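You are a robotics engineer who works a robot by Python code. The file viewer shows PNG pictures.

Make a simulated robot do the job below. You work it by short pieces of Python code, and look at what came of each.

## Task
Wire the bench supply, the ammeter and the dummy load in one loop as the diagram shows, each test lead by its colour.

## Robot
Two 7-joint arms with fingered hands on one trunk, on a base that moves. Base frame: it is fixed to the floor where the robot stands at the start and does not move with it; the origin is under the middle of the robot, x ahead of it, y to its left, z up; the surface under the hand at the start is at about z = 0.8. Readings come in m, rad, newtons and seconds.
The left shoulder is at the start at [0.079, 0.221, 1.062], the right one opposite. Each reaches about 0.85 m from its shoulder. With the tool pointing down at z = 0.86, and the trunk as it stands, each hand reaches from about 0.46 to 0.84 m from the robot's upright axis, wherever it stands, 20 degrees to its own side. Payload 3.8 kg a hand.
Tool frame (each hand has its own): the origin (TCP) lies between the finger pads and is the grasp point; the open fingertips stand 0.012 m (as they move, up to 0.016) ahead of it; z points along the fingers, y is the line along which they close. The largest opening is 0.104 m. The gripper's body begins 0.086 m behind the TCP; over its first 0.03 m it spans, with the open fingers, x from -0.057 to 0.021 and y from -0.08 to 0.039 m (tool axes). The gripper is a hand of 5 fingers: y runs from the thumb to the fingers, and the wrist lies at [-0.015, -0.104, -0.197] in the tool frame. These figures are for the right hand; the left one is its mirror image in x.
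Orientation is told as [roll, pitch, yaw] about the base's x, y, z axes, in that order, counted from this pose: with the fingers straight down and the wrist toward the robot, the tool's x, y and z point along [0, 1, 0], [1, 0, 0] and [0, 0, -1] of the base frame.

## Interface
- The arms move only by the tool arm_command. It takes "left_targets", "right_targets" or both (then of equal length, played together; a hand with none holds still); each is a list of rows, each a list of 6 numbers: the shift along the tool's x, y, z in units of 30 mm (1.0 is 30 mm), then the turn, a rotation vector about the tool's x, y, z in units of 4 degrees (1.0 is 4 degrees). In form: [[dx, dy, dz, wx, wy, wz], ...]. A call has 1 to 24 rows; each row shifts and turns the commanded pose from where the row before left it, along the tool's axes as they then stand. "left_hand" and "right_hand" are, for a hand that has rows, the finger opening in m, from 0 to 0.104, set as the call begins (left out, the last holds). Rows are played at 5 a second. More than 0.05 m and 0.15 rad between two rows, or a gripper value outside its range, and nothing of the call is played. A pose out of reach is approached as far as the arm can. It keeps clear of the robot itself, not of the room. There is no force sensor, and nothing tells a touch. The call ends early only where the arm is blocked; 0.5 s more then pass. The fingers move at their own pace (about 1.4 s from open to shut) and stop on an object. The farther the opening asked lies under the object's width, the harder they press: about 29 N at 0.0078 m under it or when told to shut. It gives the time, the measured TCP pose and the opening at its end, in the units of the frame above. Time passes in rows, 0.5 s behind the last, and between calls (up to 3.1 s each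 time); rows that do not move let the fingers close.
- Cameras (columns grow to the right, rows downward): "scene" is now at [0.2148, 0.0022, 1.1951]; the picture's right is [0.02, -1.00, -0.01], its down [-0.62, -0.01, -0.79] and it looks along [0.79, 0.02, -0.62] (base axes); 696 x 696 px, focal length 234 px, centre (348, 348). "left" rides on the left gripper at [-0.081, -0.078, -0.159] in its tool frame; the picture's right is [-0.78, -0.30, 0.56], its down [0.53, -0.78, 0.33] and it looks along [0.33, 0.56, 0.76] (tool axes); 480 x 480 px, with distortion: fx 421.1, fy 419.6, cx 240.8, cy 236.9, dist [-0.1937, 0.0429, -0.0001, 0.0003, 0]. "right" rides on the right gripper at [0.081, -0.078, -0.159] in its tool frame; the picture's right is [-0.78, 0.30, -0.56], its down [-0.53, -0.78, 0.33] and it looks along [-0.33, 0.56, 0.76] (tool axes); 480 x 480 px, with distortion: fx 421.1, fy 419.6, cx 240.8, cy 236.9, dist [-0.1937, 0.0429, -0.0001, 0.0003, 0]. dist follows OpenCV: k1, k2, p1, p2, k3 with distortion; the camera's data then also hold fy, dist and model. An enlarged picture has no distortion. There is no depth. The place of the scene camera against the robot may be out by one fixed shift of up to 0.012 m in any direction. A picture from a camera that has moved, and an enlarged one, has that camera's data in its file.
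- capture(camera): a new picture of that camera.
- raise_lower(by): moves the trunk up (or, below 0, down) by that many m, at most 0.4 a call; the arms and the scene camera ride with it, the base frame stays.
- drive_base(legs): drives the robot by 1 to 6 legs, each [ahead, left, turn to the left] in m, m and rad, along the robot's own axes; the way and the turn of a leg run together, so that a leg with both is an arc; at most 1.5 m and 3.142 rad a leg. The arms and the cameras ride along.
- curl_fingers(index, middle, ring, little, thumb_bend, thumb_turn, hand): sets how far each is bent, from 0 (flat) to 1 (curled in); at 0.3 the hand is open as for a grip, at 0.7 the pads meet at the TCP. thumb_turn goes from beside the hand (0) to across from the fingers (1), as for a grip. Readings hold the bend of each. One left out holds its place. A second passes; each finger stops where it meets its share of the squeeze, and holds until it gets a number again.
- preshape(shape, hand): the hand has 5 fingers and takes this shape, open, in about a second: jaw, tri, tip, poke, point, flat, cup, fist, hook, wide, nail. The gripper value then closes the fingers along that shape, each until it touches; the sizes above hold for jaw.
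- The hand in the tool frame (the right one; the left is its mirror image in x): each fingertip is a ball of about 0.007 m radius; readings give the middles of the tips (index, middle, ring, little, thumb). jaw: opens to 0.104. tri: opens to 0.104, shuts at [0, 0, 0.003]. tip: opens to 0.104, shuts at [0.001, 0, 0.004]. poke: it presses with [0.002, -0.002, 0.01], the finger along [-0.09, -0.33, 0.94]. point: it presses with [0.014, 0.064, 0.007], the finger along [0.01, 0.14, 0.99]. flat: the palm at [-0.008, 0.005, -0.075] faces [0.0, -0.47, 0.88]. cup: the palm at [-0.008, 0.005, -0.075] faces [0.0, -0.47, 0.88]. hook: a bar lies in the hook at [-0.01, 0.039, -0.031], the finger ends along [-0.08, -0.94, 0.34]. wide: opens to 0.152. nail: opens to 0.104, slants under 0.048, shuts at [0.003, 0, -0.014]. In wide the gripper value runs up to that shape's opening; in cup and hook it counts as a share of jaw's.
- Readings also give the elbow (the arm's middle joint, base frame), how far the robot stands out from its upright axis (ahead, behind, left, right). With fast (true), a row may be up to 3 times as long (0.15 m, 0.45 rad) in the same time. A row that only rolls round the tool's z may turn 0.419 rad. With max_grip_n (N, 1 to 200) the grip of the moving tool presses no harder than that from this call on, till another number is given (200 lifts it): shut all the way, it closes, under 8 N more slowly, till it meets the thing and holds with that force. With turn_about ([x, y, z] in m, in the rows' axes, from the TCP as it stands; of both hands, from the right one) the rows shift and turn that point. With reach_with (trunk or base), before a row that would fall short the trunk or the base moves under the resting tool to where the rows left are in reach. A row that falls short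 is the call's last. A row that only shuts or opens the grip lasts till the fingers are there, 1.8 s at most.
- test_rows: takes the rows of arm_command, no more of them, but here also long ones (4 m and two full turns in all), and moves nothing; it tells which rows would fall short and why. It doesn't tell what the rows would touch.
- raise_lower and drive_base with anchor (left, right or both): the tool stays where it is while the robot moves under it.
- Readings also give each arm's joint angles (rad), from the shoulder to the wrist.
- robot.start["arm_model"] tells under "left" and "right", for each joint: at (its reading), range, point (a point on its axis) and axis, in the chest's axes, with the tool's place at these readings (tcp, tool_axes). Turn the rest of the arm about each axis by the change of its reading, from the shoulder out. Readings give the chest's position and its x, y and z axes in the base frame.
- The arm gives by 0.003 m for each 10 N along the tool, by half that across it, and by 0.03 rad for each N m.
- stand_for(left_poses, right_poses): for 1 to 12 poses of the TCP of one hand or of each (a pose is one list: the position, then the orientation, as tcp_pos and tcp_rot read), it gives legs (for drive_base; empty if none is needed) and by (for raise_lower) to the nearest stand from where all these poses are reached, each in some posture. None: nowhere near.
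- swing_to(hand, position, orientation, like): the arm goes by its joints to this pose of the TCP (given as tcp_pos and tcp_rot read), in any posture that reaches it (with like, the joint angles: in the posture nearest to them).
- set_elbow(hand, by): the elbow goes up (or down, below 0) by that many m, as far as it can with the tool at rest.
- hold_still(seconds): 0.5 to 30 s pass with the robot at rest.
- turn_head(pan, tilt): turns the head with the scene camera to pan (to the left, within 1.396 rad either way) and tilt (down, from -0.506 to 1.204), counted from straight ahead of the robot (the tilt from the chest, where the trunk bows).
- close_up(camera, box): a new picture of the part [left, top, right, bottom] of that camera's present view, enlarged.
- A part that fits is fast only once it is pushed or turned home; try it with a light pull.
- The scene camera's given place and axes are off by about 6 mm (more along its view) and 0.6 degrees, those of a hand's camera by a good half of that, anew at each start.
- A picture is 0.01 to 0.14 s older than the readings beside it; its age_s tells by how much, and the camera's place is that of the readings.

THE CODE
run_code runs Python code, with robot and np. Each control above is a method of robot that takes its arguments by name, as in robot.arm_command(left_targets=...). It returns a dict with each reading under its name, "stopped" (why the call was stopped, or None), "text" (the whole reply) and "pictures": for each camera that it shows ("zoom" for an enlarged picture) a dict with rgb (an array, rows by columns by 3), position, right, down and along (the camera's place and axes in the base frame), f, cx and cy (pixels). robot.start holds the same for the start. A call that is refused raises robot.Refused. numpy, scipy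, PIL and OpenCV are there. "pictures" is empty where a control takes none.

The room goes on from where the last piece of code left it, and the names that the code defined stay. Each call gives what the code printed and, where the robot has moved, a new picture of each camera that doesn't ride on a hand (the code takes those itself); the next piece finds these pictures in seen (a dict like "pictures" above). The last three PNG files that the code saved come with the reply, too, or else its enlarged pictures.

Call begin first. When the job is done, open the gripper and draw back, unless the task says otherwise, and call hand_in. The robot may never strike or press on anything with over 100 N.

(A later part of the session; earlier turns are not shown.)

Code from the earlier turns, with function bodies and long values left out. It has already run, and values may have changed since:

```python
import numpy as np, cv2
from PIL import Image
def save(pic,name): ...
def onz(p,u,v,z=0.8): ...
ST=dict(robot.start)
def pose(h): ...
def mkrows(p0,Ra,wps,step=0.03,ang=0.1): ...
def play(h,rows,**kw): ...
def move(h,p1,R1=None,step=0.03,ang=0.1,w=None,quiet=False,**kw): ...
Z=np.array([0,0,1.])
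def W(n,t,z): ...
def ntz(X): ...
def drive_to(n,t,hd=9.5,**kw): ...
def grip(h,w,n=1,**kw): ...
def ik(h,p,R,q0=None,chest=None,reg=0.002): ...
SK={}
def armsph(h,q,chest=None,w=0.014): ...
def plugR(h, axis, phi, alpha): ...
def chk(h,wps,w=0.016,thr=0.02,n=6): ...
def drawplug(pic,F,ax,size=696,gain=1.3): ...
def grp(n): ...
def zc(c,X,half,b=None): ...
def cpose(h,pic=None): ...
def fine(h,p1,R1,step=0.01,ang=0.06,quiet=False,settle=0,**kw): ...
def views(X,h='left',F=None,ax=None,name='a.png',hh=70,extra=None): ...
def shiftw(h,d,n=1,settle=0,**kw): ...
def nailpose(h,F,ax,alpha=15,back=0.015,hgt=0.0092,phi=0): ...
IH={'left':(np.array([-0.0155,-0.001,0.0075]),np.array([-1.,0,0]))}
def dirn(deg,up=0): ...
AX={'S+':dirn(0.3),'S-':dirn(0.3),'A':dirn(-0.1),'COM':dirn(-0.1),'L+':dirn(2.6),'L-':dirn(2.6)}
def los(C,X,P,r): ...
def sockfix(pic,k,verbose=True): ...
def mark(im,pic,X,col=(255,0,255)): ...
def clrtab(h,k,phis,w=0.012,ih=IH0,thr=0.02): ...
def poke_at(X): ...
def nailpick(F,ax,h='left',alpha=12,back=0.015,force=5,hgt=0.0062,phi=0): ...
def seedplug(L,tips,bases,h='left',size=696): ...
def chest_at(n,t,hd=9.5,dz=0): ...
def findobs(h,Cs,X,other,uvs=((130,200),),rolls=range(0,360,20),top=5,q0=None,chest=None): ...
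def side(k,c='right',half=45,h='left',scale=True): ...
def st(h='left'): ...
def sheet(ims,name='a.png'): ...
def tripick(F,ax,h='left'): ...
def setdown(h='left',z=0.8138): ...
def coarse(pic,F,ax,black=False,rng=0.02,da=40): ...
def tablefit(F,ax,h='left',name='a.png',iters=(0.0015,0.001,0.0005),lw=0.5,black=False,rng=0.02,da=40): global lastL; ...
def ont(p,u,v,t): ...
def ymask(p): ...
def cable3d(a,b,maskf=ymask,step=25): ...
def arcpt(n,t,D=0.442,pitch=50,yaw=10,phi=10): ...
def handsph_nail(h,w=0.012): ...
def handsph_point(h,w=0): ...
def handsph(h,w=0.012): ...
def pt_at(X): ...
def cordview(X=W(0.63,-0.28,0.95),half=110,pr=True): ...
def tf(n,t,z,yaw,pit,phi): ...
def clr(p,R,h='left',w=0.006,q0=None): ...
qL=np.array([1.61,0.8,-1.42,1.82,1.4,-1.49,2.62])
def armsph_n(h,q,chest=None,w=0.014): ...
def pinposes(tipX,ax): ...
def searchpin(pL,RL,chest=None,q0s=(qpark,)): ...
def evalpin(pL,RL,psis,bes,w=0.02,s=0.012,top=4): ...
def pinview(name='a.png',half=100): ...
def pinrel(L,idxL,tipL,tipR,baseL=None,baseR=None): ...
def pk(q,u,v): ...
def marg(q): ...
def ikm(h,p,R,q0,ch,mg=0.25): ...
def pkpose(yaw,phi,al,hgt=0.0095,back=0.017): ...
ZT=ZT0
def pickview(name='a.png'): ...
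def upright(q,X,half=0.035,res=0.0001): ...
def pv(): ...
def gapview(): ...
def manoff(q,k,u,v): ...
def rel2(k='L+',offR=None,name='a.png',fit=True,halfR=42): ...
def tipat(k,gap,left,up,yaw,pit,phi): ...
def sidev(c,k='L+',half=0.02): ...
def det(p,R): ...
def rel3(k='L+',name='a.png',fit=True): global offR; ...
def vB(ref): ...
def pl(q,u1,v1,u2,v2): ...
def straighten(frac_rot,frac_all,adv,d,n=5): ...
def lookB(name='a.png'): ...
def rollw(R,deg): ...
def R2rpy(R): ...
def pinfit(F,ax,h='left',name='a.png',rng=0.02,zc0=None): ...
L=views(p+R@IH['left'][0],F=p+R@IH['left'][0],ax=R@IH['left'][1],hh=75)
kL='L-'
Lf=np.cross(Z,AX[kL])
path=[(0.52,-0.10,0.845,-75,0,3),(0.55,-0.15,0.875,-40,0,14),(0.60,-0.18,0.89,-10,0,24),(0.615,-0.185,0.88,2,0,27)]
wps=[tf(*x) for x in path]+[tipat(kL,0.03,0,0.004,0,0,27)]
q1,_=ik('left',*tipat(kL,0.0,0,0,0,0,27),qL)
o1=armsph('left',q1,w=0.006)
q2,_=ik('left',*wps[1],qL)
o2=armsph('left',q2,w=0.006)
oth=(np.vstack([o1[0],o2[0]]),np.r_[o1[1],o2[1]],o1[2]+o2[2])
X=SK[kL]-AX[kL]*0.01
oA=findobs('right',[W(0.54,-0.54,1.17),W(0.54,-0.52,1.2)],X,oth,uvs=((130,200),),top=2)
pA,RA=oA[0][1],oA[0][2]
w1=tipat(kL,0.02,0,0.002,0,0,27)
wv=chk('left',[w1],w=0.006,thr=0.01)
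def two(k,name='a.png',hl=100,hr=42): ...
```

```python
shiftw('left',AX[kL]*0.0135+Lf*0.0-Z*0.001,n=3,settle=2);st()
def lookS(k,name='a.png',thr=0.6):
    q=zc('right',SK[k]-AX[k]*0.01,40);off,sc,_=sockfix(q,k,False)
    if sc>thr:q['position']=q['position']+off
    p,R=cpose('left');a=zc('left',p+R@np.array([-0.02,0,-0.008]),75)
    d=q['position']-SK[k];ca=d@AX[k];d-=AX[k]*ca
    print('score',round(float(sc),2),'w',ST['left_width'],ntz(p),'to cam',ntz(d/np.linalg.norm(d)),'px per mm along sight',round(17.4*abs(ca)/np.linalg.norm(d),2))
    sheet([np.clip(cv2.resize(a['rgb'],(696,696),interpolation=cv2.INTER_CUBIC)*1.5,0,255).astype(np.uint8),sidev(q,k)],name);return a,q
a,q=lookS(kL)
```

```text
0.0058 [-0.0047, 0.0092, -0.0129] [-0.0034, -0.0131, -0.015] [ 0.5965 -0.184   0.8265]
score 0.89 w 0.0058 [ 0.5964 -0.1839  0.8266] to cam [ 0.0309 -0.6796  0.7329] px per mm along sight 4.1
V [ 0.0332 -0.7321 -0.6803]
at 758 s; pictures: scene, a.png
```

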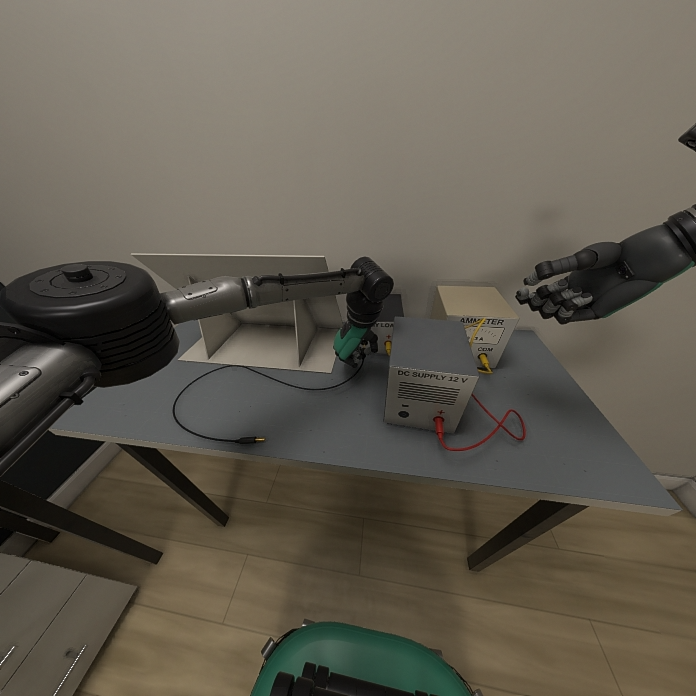

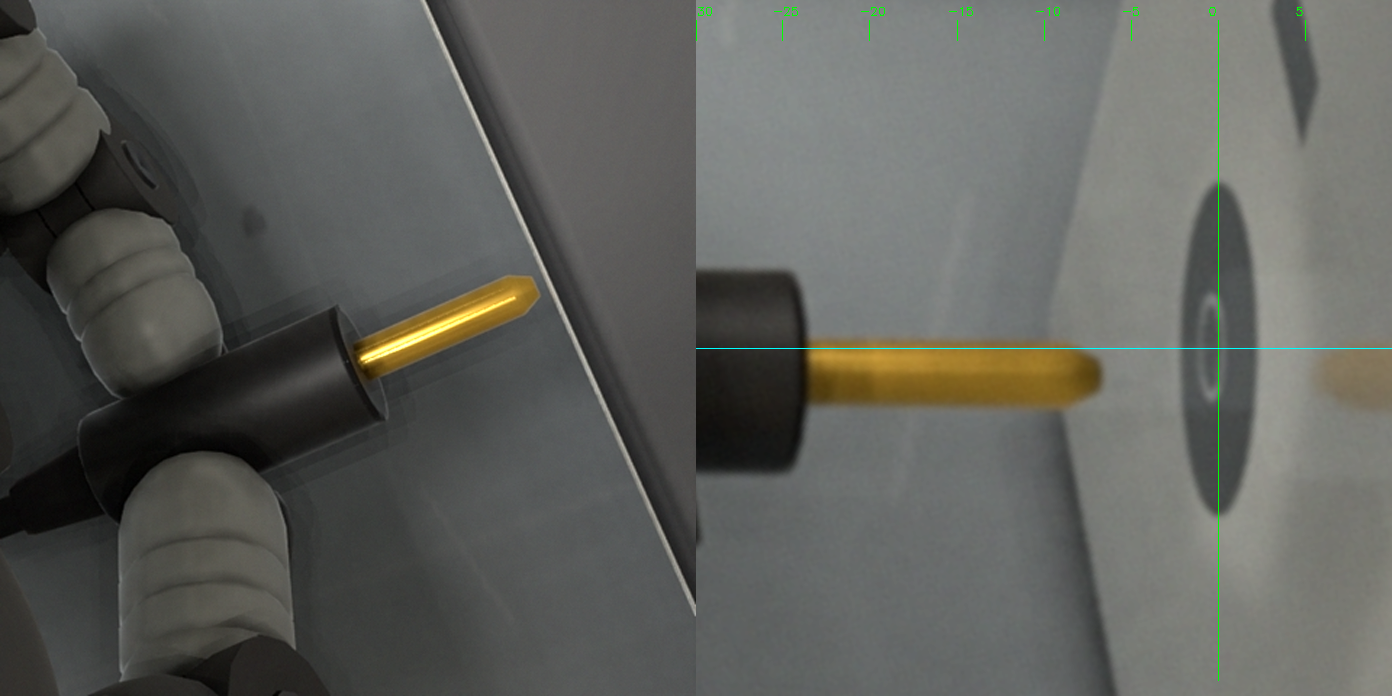

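```python
shiftw('left',AX[kL]*0.0038-Lf*0.0002+Z*0.0026,n=2,settle=2);st()
a,q=lookS(kL)
def zs(q,k,name='b.png'):
    im=sidev(q,k,half=0.02)[198:498,372:672].astype(np.float32);lo,hi=np.percentile(im,1),np.percentile(im,99)
    Image.fromarray(np.clip((cv2.resize(im,(900,900),interpolation=cv2.INTER_CUBIC)-lo)/(hi-lo)*255,0,255).astype(np.uint8)).save(name)
zs(q,kL)
```

```text
0.0058 [-0.0047, 0.0092, -0.0129] [-0.0034, -0.0131, -0.015] [ 0.6005 -0.1836  0.8292]
score 0.82 w 0.0058 [ 0.6005 -0.1836  0.8292] to cam [ 0.0309 -0.6796  0.7329] px per mm along sight 4.1
V [ 0.0332 -0.7322 -0.6803]
V [ 0.0332 -0.7322 -0.6803]
at 759 s; pictures: scene, a.png, b.png
```

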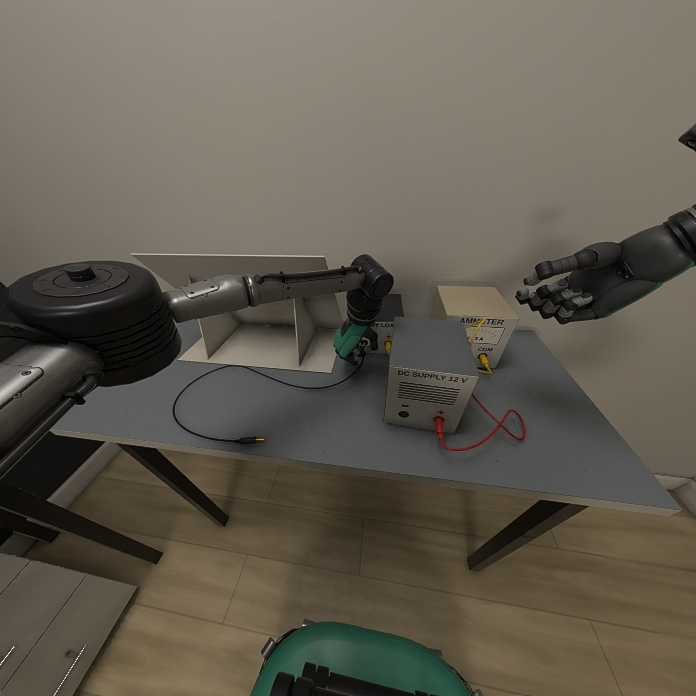

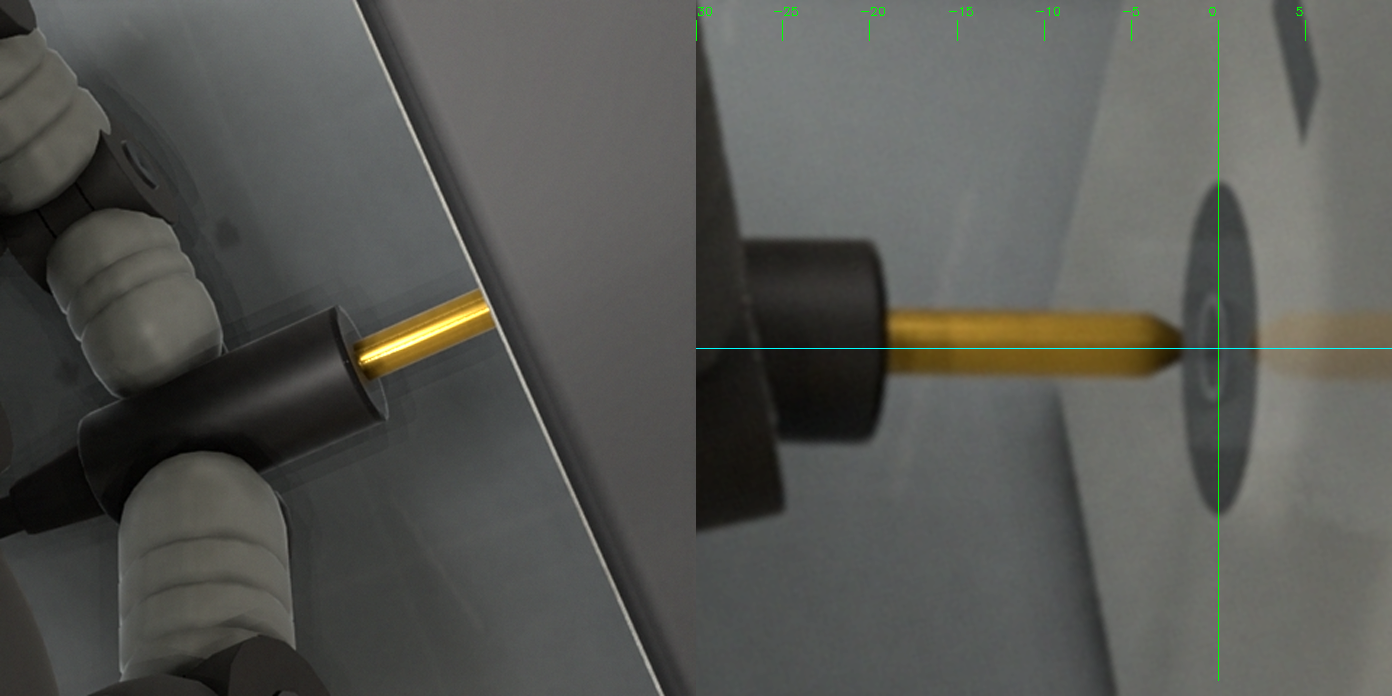

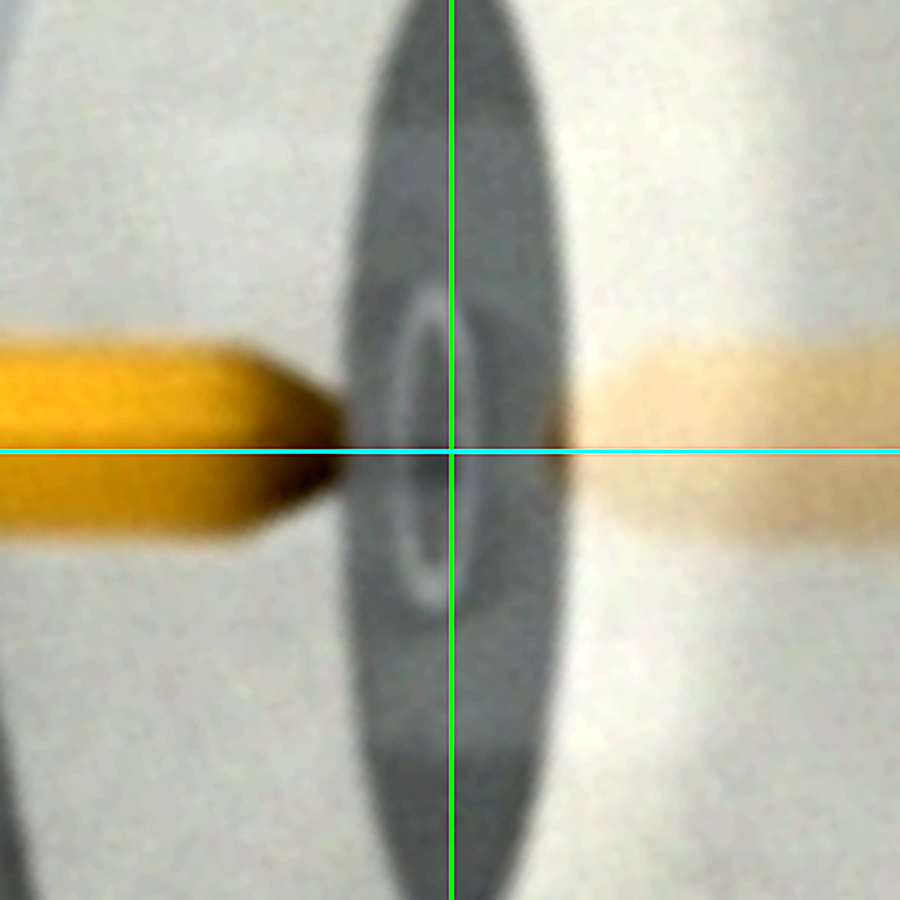

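```python
shiftw('left',AX[kL]*0.008-Lf*0.0002+Z*0.0001,n=6,settle=1);st()
a,q=lookS(kL)
```

```text
0.0057 [-0.0047, 0.0092, -0.0129] [-0.0034, -0.0131, -0.015] [ 0.6082 -0.1835  0.8304]
score 0.74 w 0.0057 [ 0.6082 -0.1835  0.8304] to cam [ 0.0309 -0.6796  0.7329] px per mm along sight 4.11
V [ 0.0332 -0.7322 -0.6803]
at 760 s; pictures: scene, a.png
```

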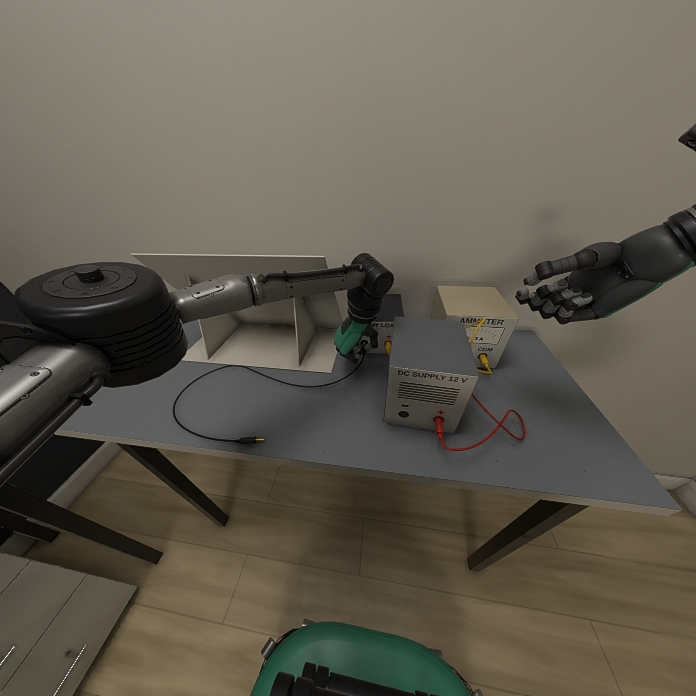

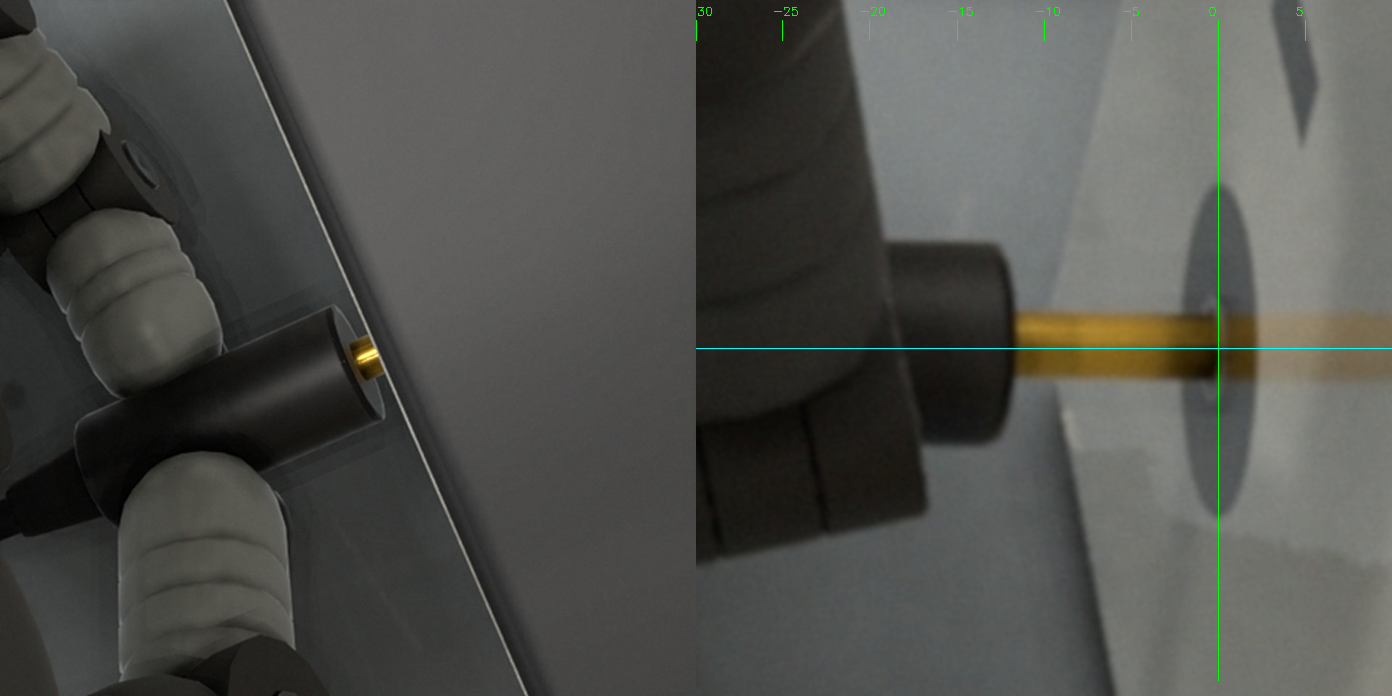

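```python
shiftw('left',AX[kL]*0.008,n=5);grip('left',0.0,n=2,max_grip_n=25);st()
shiftw('left',AX[kL]*0.005,n=4,settle=1);st()
a,q=lookS(kL,'b.png',thr=0.8)
shiftw('left',AX[kL]*0.0035,n=3,settle=1);st()
a,q=lookS(kL,thr=0.8)
```

```text
0.0048 [-0.004, 0.0082, -0.0146] [-0.0007, -0.0121, -0.0159] [ 0.6153 -0.1823  0.8284]
0.0044 [-0.0036, 0.0079, -0.0139] [-0.001, -0.0112, -0.016] [ 0.6184 -0.1825  0.8298]
score 0.66 w 0.0044 [ 0.6184 -0.1825  0.8298] to cam [ 0.0308 -0.6786  0.7339] px per mm along sight 4.19
V [ 0.0333 -0.7331 -0.6793]
0.0043 [-0.0036, 0.0079, -0.0139] [-0.001, -0.0112, -0.016] [ 0.6216 -0.1827  0.8291]
score 0.46 w 0.0043 [ 0.6216 -0.1827  0.8291] to cam [ 0.0308 -0.6785  0.7339] px per mm along sight 4.18
V [ 0.0333 -0.7332 -0.6792]
at 765 s; pictures: scene, b.png, a.png
```

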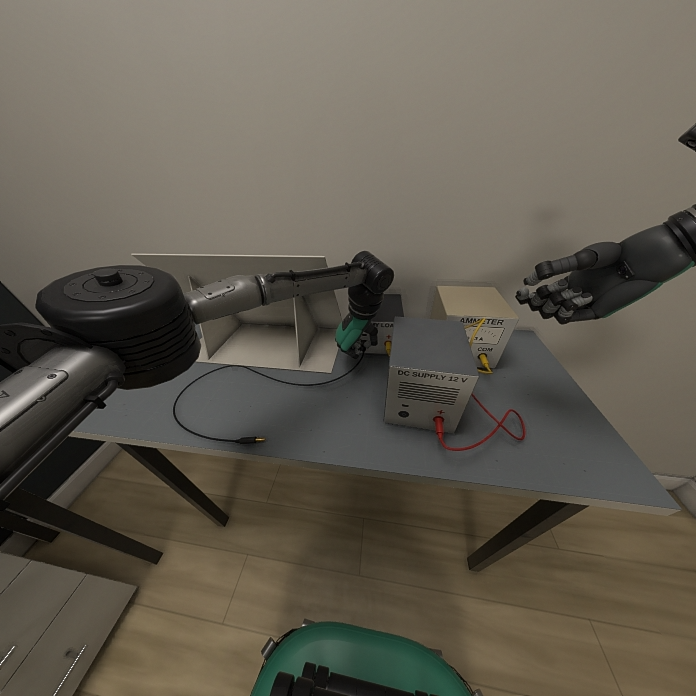

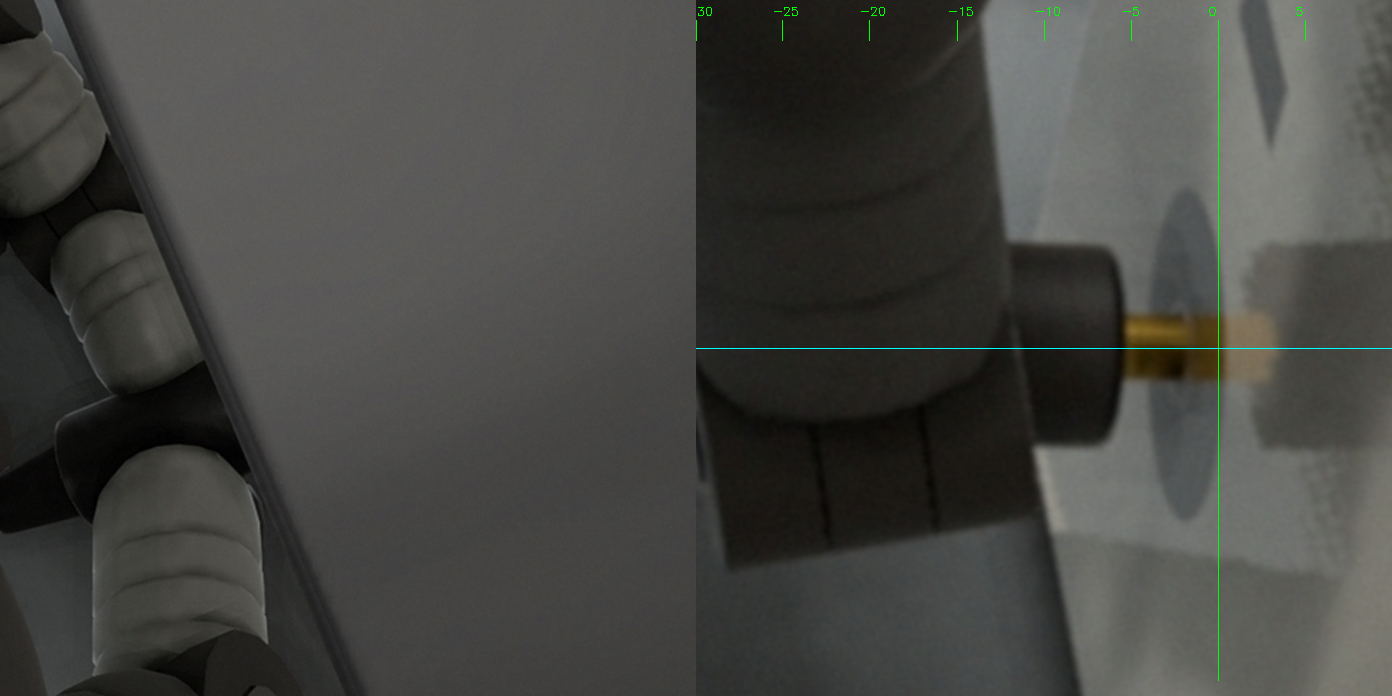

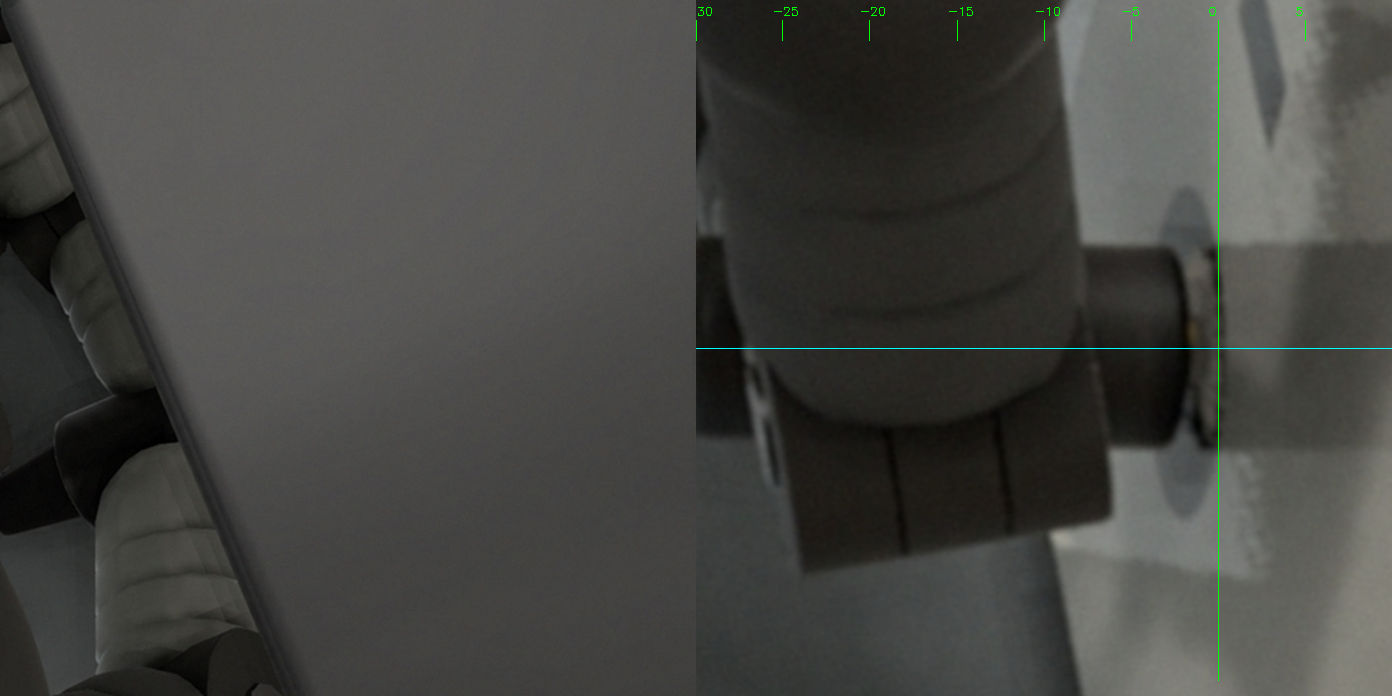

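```python
shiftw('left',AX[kL]*0.0025,n=2,settle=1);st()
a,q=lookS(kL,'b.png',thr=0.9)
shiftw('left',AX[kL]*0.001,n=1,settle=2);st()
a,q=lookS(kL,thr=0.9)
```

```text
0.0043 [-0.0036, 0.0079, -0.0139] [-0.001, -0.0112, -0.016] [ 0.623  -0.1825  0.829 ]
score 0.53 w 0.0043 [ 0.623  -0.1825  0.829 ] to cam [ 0.0308 -0.6782  0.7342] px per mm along sight 4.2
V [ 0.0333 -0.7335 -0.6789]
0.0043 [-0.0036, 0.0079, -0.0139] [-0.001, -0.0112, -0.016] [ 0.6233 -0.1827  0.8289]
score 0.52 w 0.0043 [ 0.6233 -0.1827  0.8289] to cam [ 0.0307 -0.6754  0.7368] px per mm along sight 4.21
V [ 0.0334 -0.7361 -0.6761]
at 766 s; pictures: scene, b.png, a.png
```

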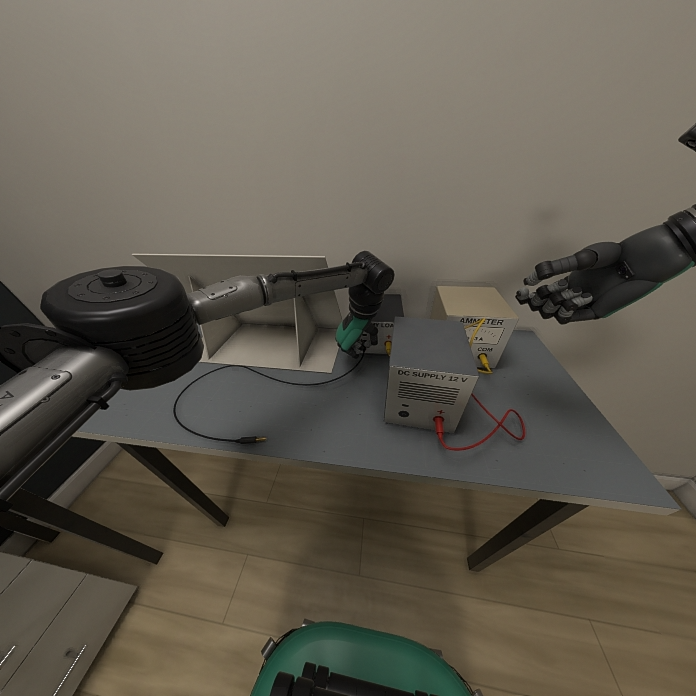

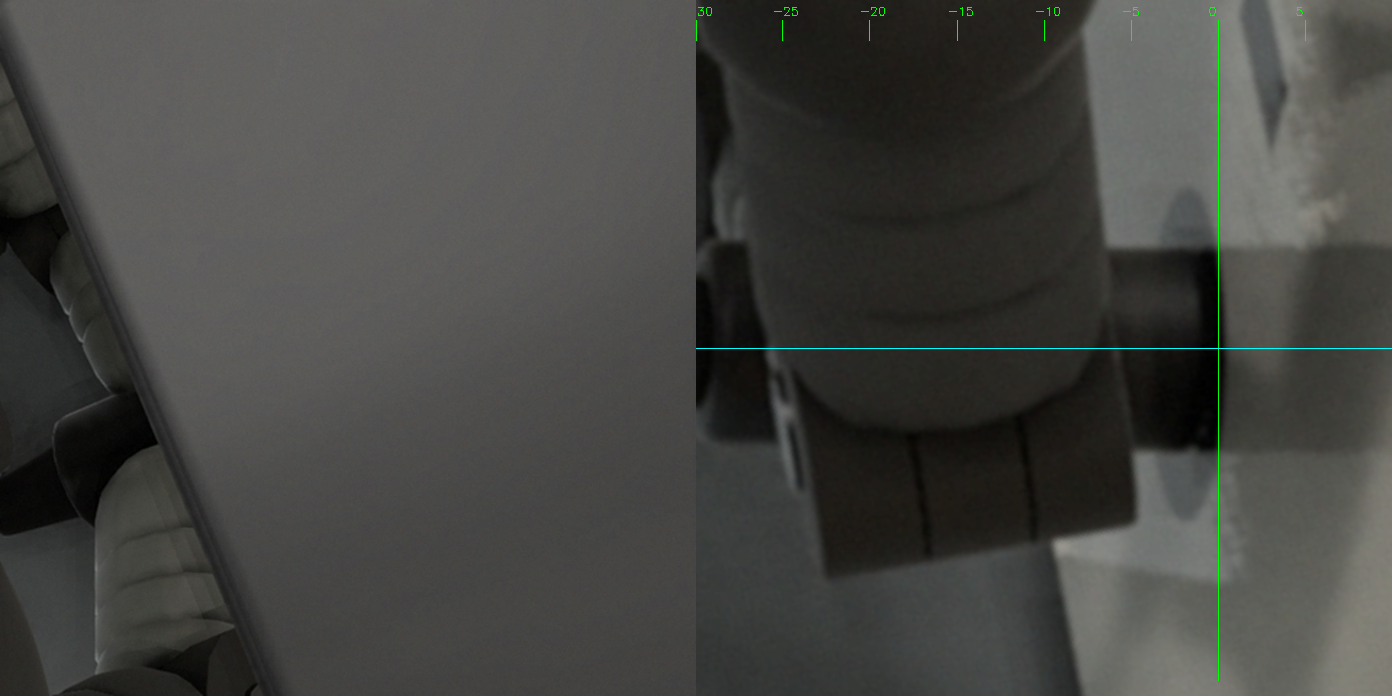

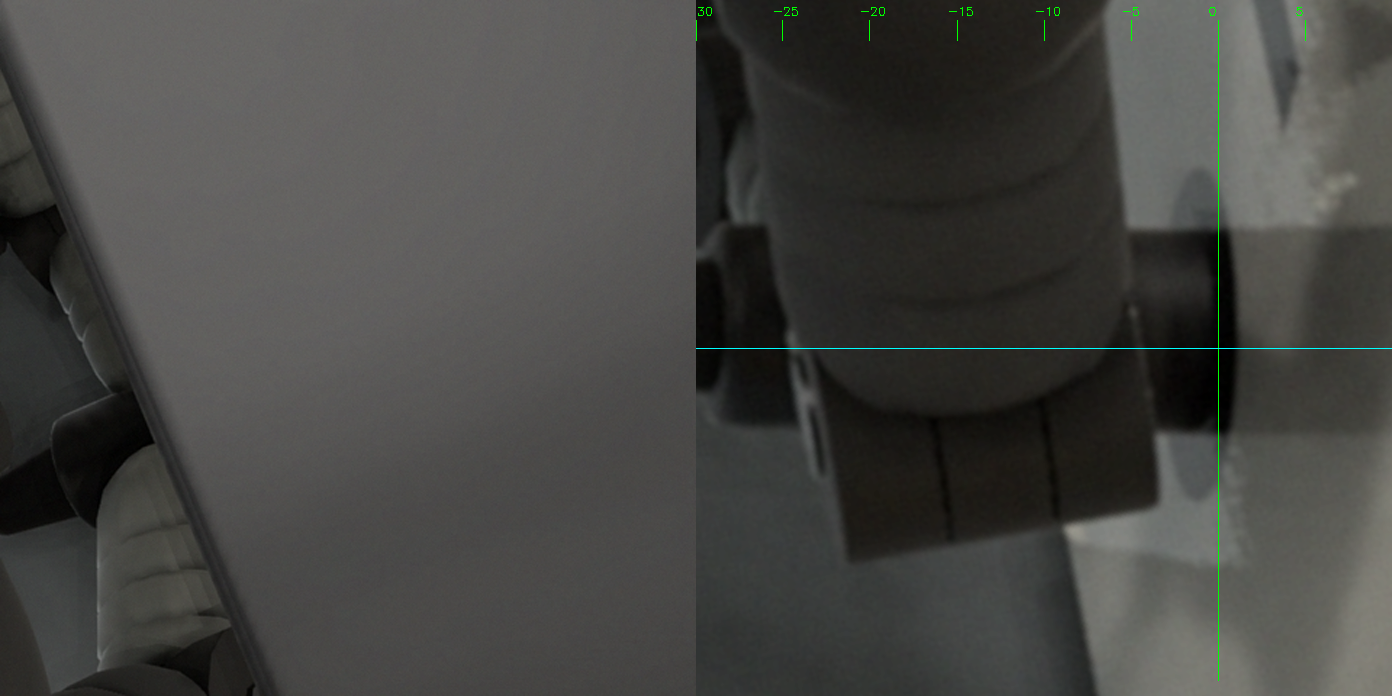

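```python
shiftw('left',-AX[kL]*0.006,n=3,settle=1);st()
grip('left',0.02,n=3);st()
p,R=cpose('left')
wps=[(p-R[:,2]*0.025,R),(p+W(-0.02,0.012,0.07),rollw(R,-8)),(p+W(-0.10,0.015,0.15),rollw(R,-15))]
wv=chk('left',wps,w=0.02,thr=0.015)
assert min([v[0] for v in wv.values()]+[1])>0.003
play('left',mkrows(p,R,wps[:1],0.006,0.03));play('left',mkrows(*wps[0],wps[1:],0.02,0.06))
q=zc('right',SK[kL]-AX[kL]*0.01,40);c=zc('right',W(0.62,-0.2,0.84),70);s=zc('scene',W(0.47,0.02,0.8),150)
sheet([sidev(q,kL),np.clip(cv2.resize(c['rgb'],(696,696))*1.4,0,255).astype(np.uint8),s['rgb'],zc('scene',W(0.62,-0.2,0.84),58)['rgb']])
```

```text
0.0043 [-0.0036, 0.0079, -0.0139] [-0.0031, -0.0099, -0.0148] [ 0.6219 -0.1833  0.8289]
0.0202 [-0.003, 0.0167, -0.0143] [-0.0022, -0.0185, -0.0156] [ 0.6226 -0.1819  0.8296]
chk {'load': (0.0096, 'thumb')} q [ 2.18  0.33 -1.71  1.46  1.59 -1.94  2.8 ]
V [ 0.0334 -0.7347 -0.6776]
at 773 s; pictures: scene, a.png
```

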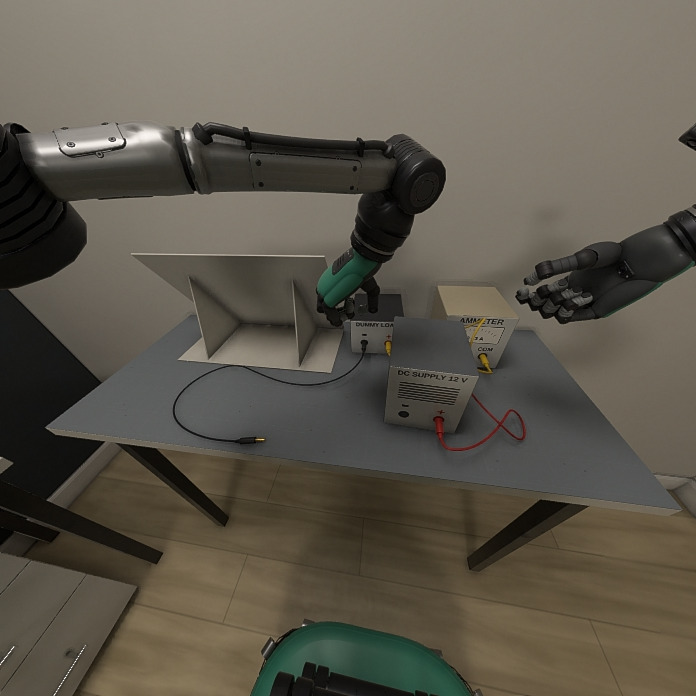

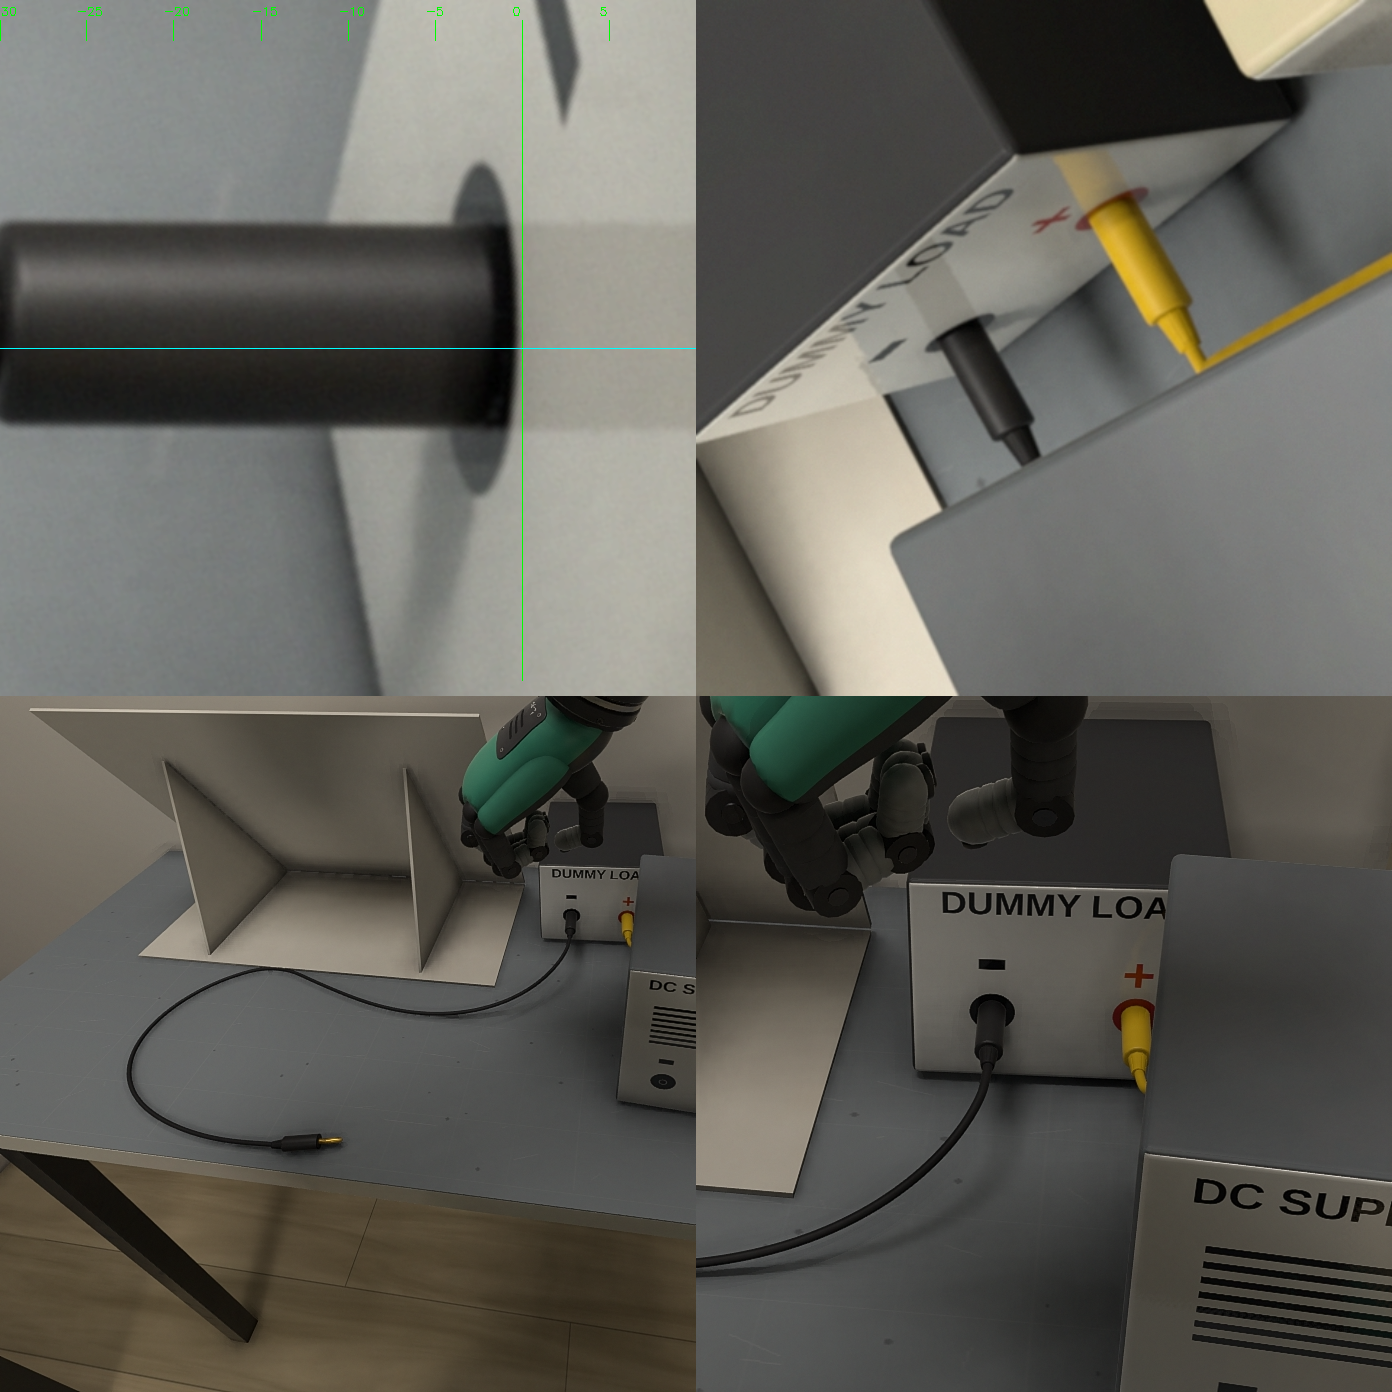

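```python
s=zc('scene',W(0.38,0.03,0.8),58)
p_,R_=pose('left')
Rh=plugR('left',dirn(-76),0,13)
wps=[(W(0.50,-0.06,0.99),plugR('left',dirn(-35),8,13)),(W(0.50,0.10,0.95),Rh)]
wv=chk('left',wps,w=0.02);assert not wv
s0=zc('scene',W(0.47,0.02,0.8),150)
Fn_,tn_=onz(s0,320,1141-696,ZT+0.006),onz(s0,342,1139-696,ZT+0.006);an_=(tn_-Fn_)/np.linalg.norm(tn_-Fn_);print(ntz(Fn_),ntz(an_))
play('left',mkrows(p_,R_,wps,0.035,0.12))
drive_to(-0.19,-0.33,9.5);print(ST['stopped'])
grip('left',0.022,1)
Pg,Rg=nailpose('left',Fn_,an_,13,0.0175,0.0062)
wv=chk('left',[(Pg+Z*0.035,Rg)],w=0.022);assert not wv
fine('left',Pg+Z*0.035,Rg,step=0.025,settle=1)
Fn_,an_=pinfit(Fn_,an_);st();print(ST['left_joint angles'])
```

```text
chk {} q [ 2.43  1.47 -2.02  2.    1.37 -1.11  0.9 ]
[ 0.3702 -0.0012  0.805 ] [ 0.2222 -0.975   0.    ]
base n,t,hd [-0.1903 -0.3327] 9.682986737710912
None
chk {} q [ 2.18  1.44 -2.13  1.93  1.18 -0.78  0.97]
left ntz [0.3689 0.0167 0.8255] err mm [ 2.58  0.6  -0.24] rot [-0.02 -0.03 -0.08] w 0.0216
F [ 0.3714 -0.0003  0.805 ] yaw -78.1 len 0.018943624060051473
0.0216 [-0.0029, 0.0184, -0.0142] [-0.0013, -0.0189, -0.0152] [0.3689 0.0167 0.8255]
[2.122, 1.436, -2.066, 1.927, 1.182, -0.782, 0.958]
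at 781 s; pictures: scene, a.png
```

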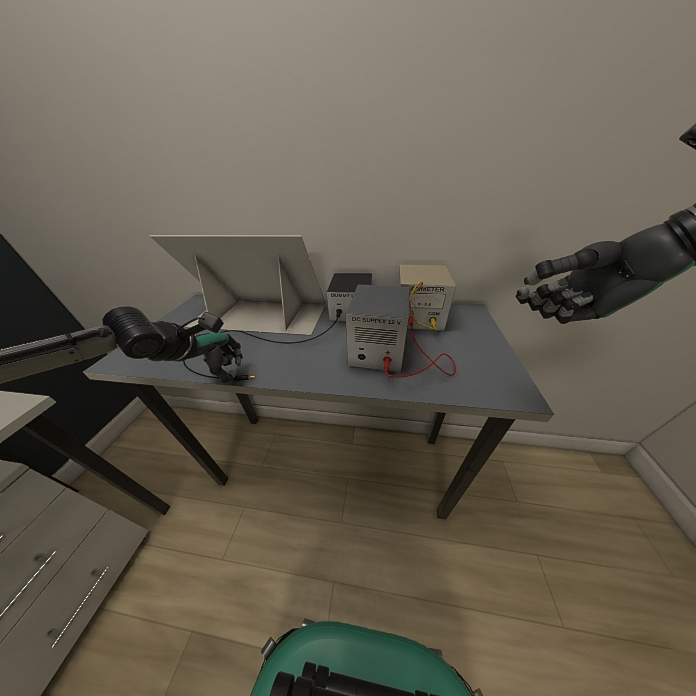

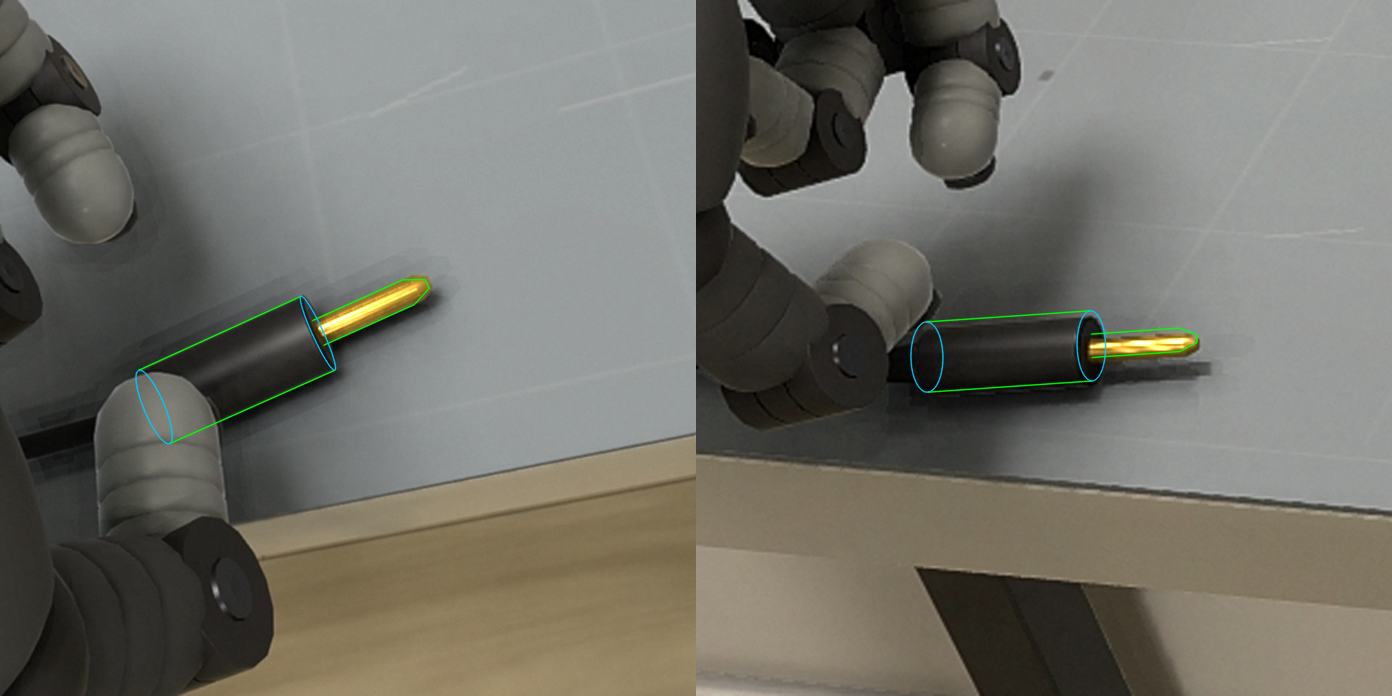

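```python
kL='S-';Lf=np.cross(Z,AX[kL])
for phi in (8,15,22):
    print(phi,clr(*tipat(kL,0.02,0,0,0,0,phi),q0=qL),clr(*tipat(kL,-0.018,0,0,0,0,phi),q0=qL)[0])
q1,_=ik('left',*tipat(kL,0.0,0,0,0,0,15),qL);o1=armsph('left',q1,w=0.006)
X=SK[kL]-AX[kL]*0.01
oS=findobs('right',[W(0.31,-0.66,0.99),W(0.32,-0.68,0.97),W(0.30,-0.64,0.98)],X,o1,uvs=((130,200),(100,100)),top=6)
print([round(los(o[7],X,o1[0],o1[1]),4) for o in oS[:6]])
```

```text
8 ({}, np.float64(0.0), array([ 1.77,  0.29, -1.64,  1.47,  1.22, -1.91,  2.85])) {'supply': (0.01, 'thumb')}
15 ({}, np.float64(0.0), array([ 1.76,  0.37, -1.6 ,  1.53,  1.24, -1.84,  2.86])) {'supply': (0.01, 'thumb')}
22 ({}, np.float64(0.0), array([ 1.73,  0.45, -1.55,  1.59,  1.27, -1.76,  2.85])) {'supply': (0.01, 'thumb')}
    2.21 cam [ 0.32 -0.68  0.97] tcp [ 0.2767 -0.4897  0.9793] [ 1.79  1.53 -1.77  2.06 -0.24  0.85 -1.42] (0.1262, 'index') other 0.129 los 0.011
    2.29 cam [ 0.31 -0.66  0.99] tcp [ 0.2927 -0.4716  0.941 ] [ 1.8   1.52 -1.77  2.18 -0.68  0.57 -1.25] (0.0897, 'index') other 0.123 los 0.0094
    2.38 cam [ 0.32 -0.68  0.97] tcp [ 0.2963 -0.4902  0.9298] [ 1.74  1.51 -1.79  2.09 -0.47  0.63 -1.52] (0.0758, 'index') other 0.145 los 0.011
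    2.38 cam [ 0.31 -0.66  0.99] tcp [ 0.2745 -0.4678  0.9908] [ 1.83  1.53 -1.74  2.15 -0.36  0.75 -1.22] (0.1414, 'index') other 0.107 los 0.0094
    2.4 cam [ 0.32 -0.68  0.97] tcp [ 0.3066 -0.4859  0.9514] [ 1.82  1.5  -1.76  2.1  -0.55  0.69 -1.02] (0.0995, 'index') other 0.131 los 0.011
    2.5 cam [ 0.31 -0.66  0.99] tcp [ 0.2562 -0.4746  0.9595] [ 1.78  1.54 -1.79  2.12 -0.36  0.78 -1.66] (0.1157, 'index') other 0.13 los 0.0094
[np.float64(0.011), np.float64(0.0094), np.float64(0.011), np.float64(0.0094), np.float64(0.011), np.float64(0.0094)]
at 781 s; pictures: none, as the robot has not moved
```

```python
pS,RS=oS[0][1],oS[0][2]
wv=chk('right',[(pS,RS)]);assert not wv
move('right',pS,RS,step=0.035,ang=0.12)
nailpick(Fn_,an_,alpha=13,back=0.0175)
grip('left',0.0,n=1,max_grip_n=13);st()
IH['left']=(np.array([-0.0208,-0.0028,-0.0085]),np.array([-0.9766,-0.04,0.21]))
p,R=cpose('left');L=views(p+R@IH['left'][0],F=p+R@IH['left'][0],ax=R@IH['left'][1],hh=75)
```

```text
chk {} q [ 1.73  1.53 -1.71  2.06 -0.24  0.85 -1.41]
right at [ 0.3546 -0.4373  0.9794] err [ 0.0008 -0.      0.0001] rot err deg [-0.25 -0.05 -0.11] w 0.0168
down err mm [-2.7184 -1.5747  1.7839]
0.0069 [-0.0035, 0.0102, -0.014] [-0.0032, -0.013, -0.0159] err [-1.9267 -0.5684  2.231 ]
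0.0069 [-0.0029, 0.0103, -0.0128] [-0.0032, -0.013, -0.0159] [0.3659 0.0161 0.8058]
0.0061 [-0.0041, 0.0095, -0.0123] [-0.0022, -0.0135, -0.0146] [0.3659 0.0162 0.8058]
at 790 s; pictures: scene, a.png
```

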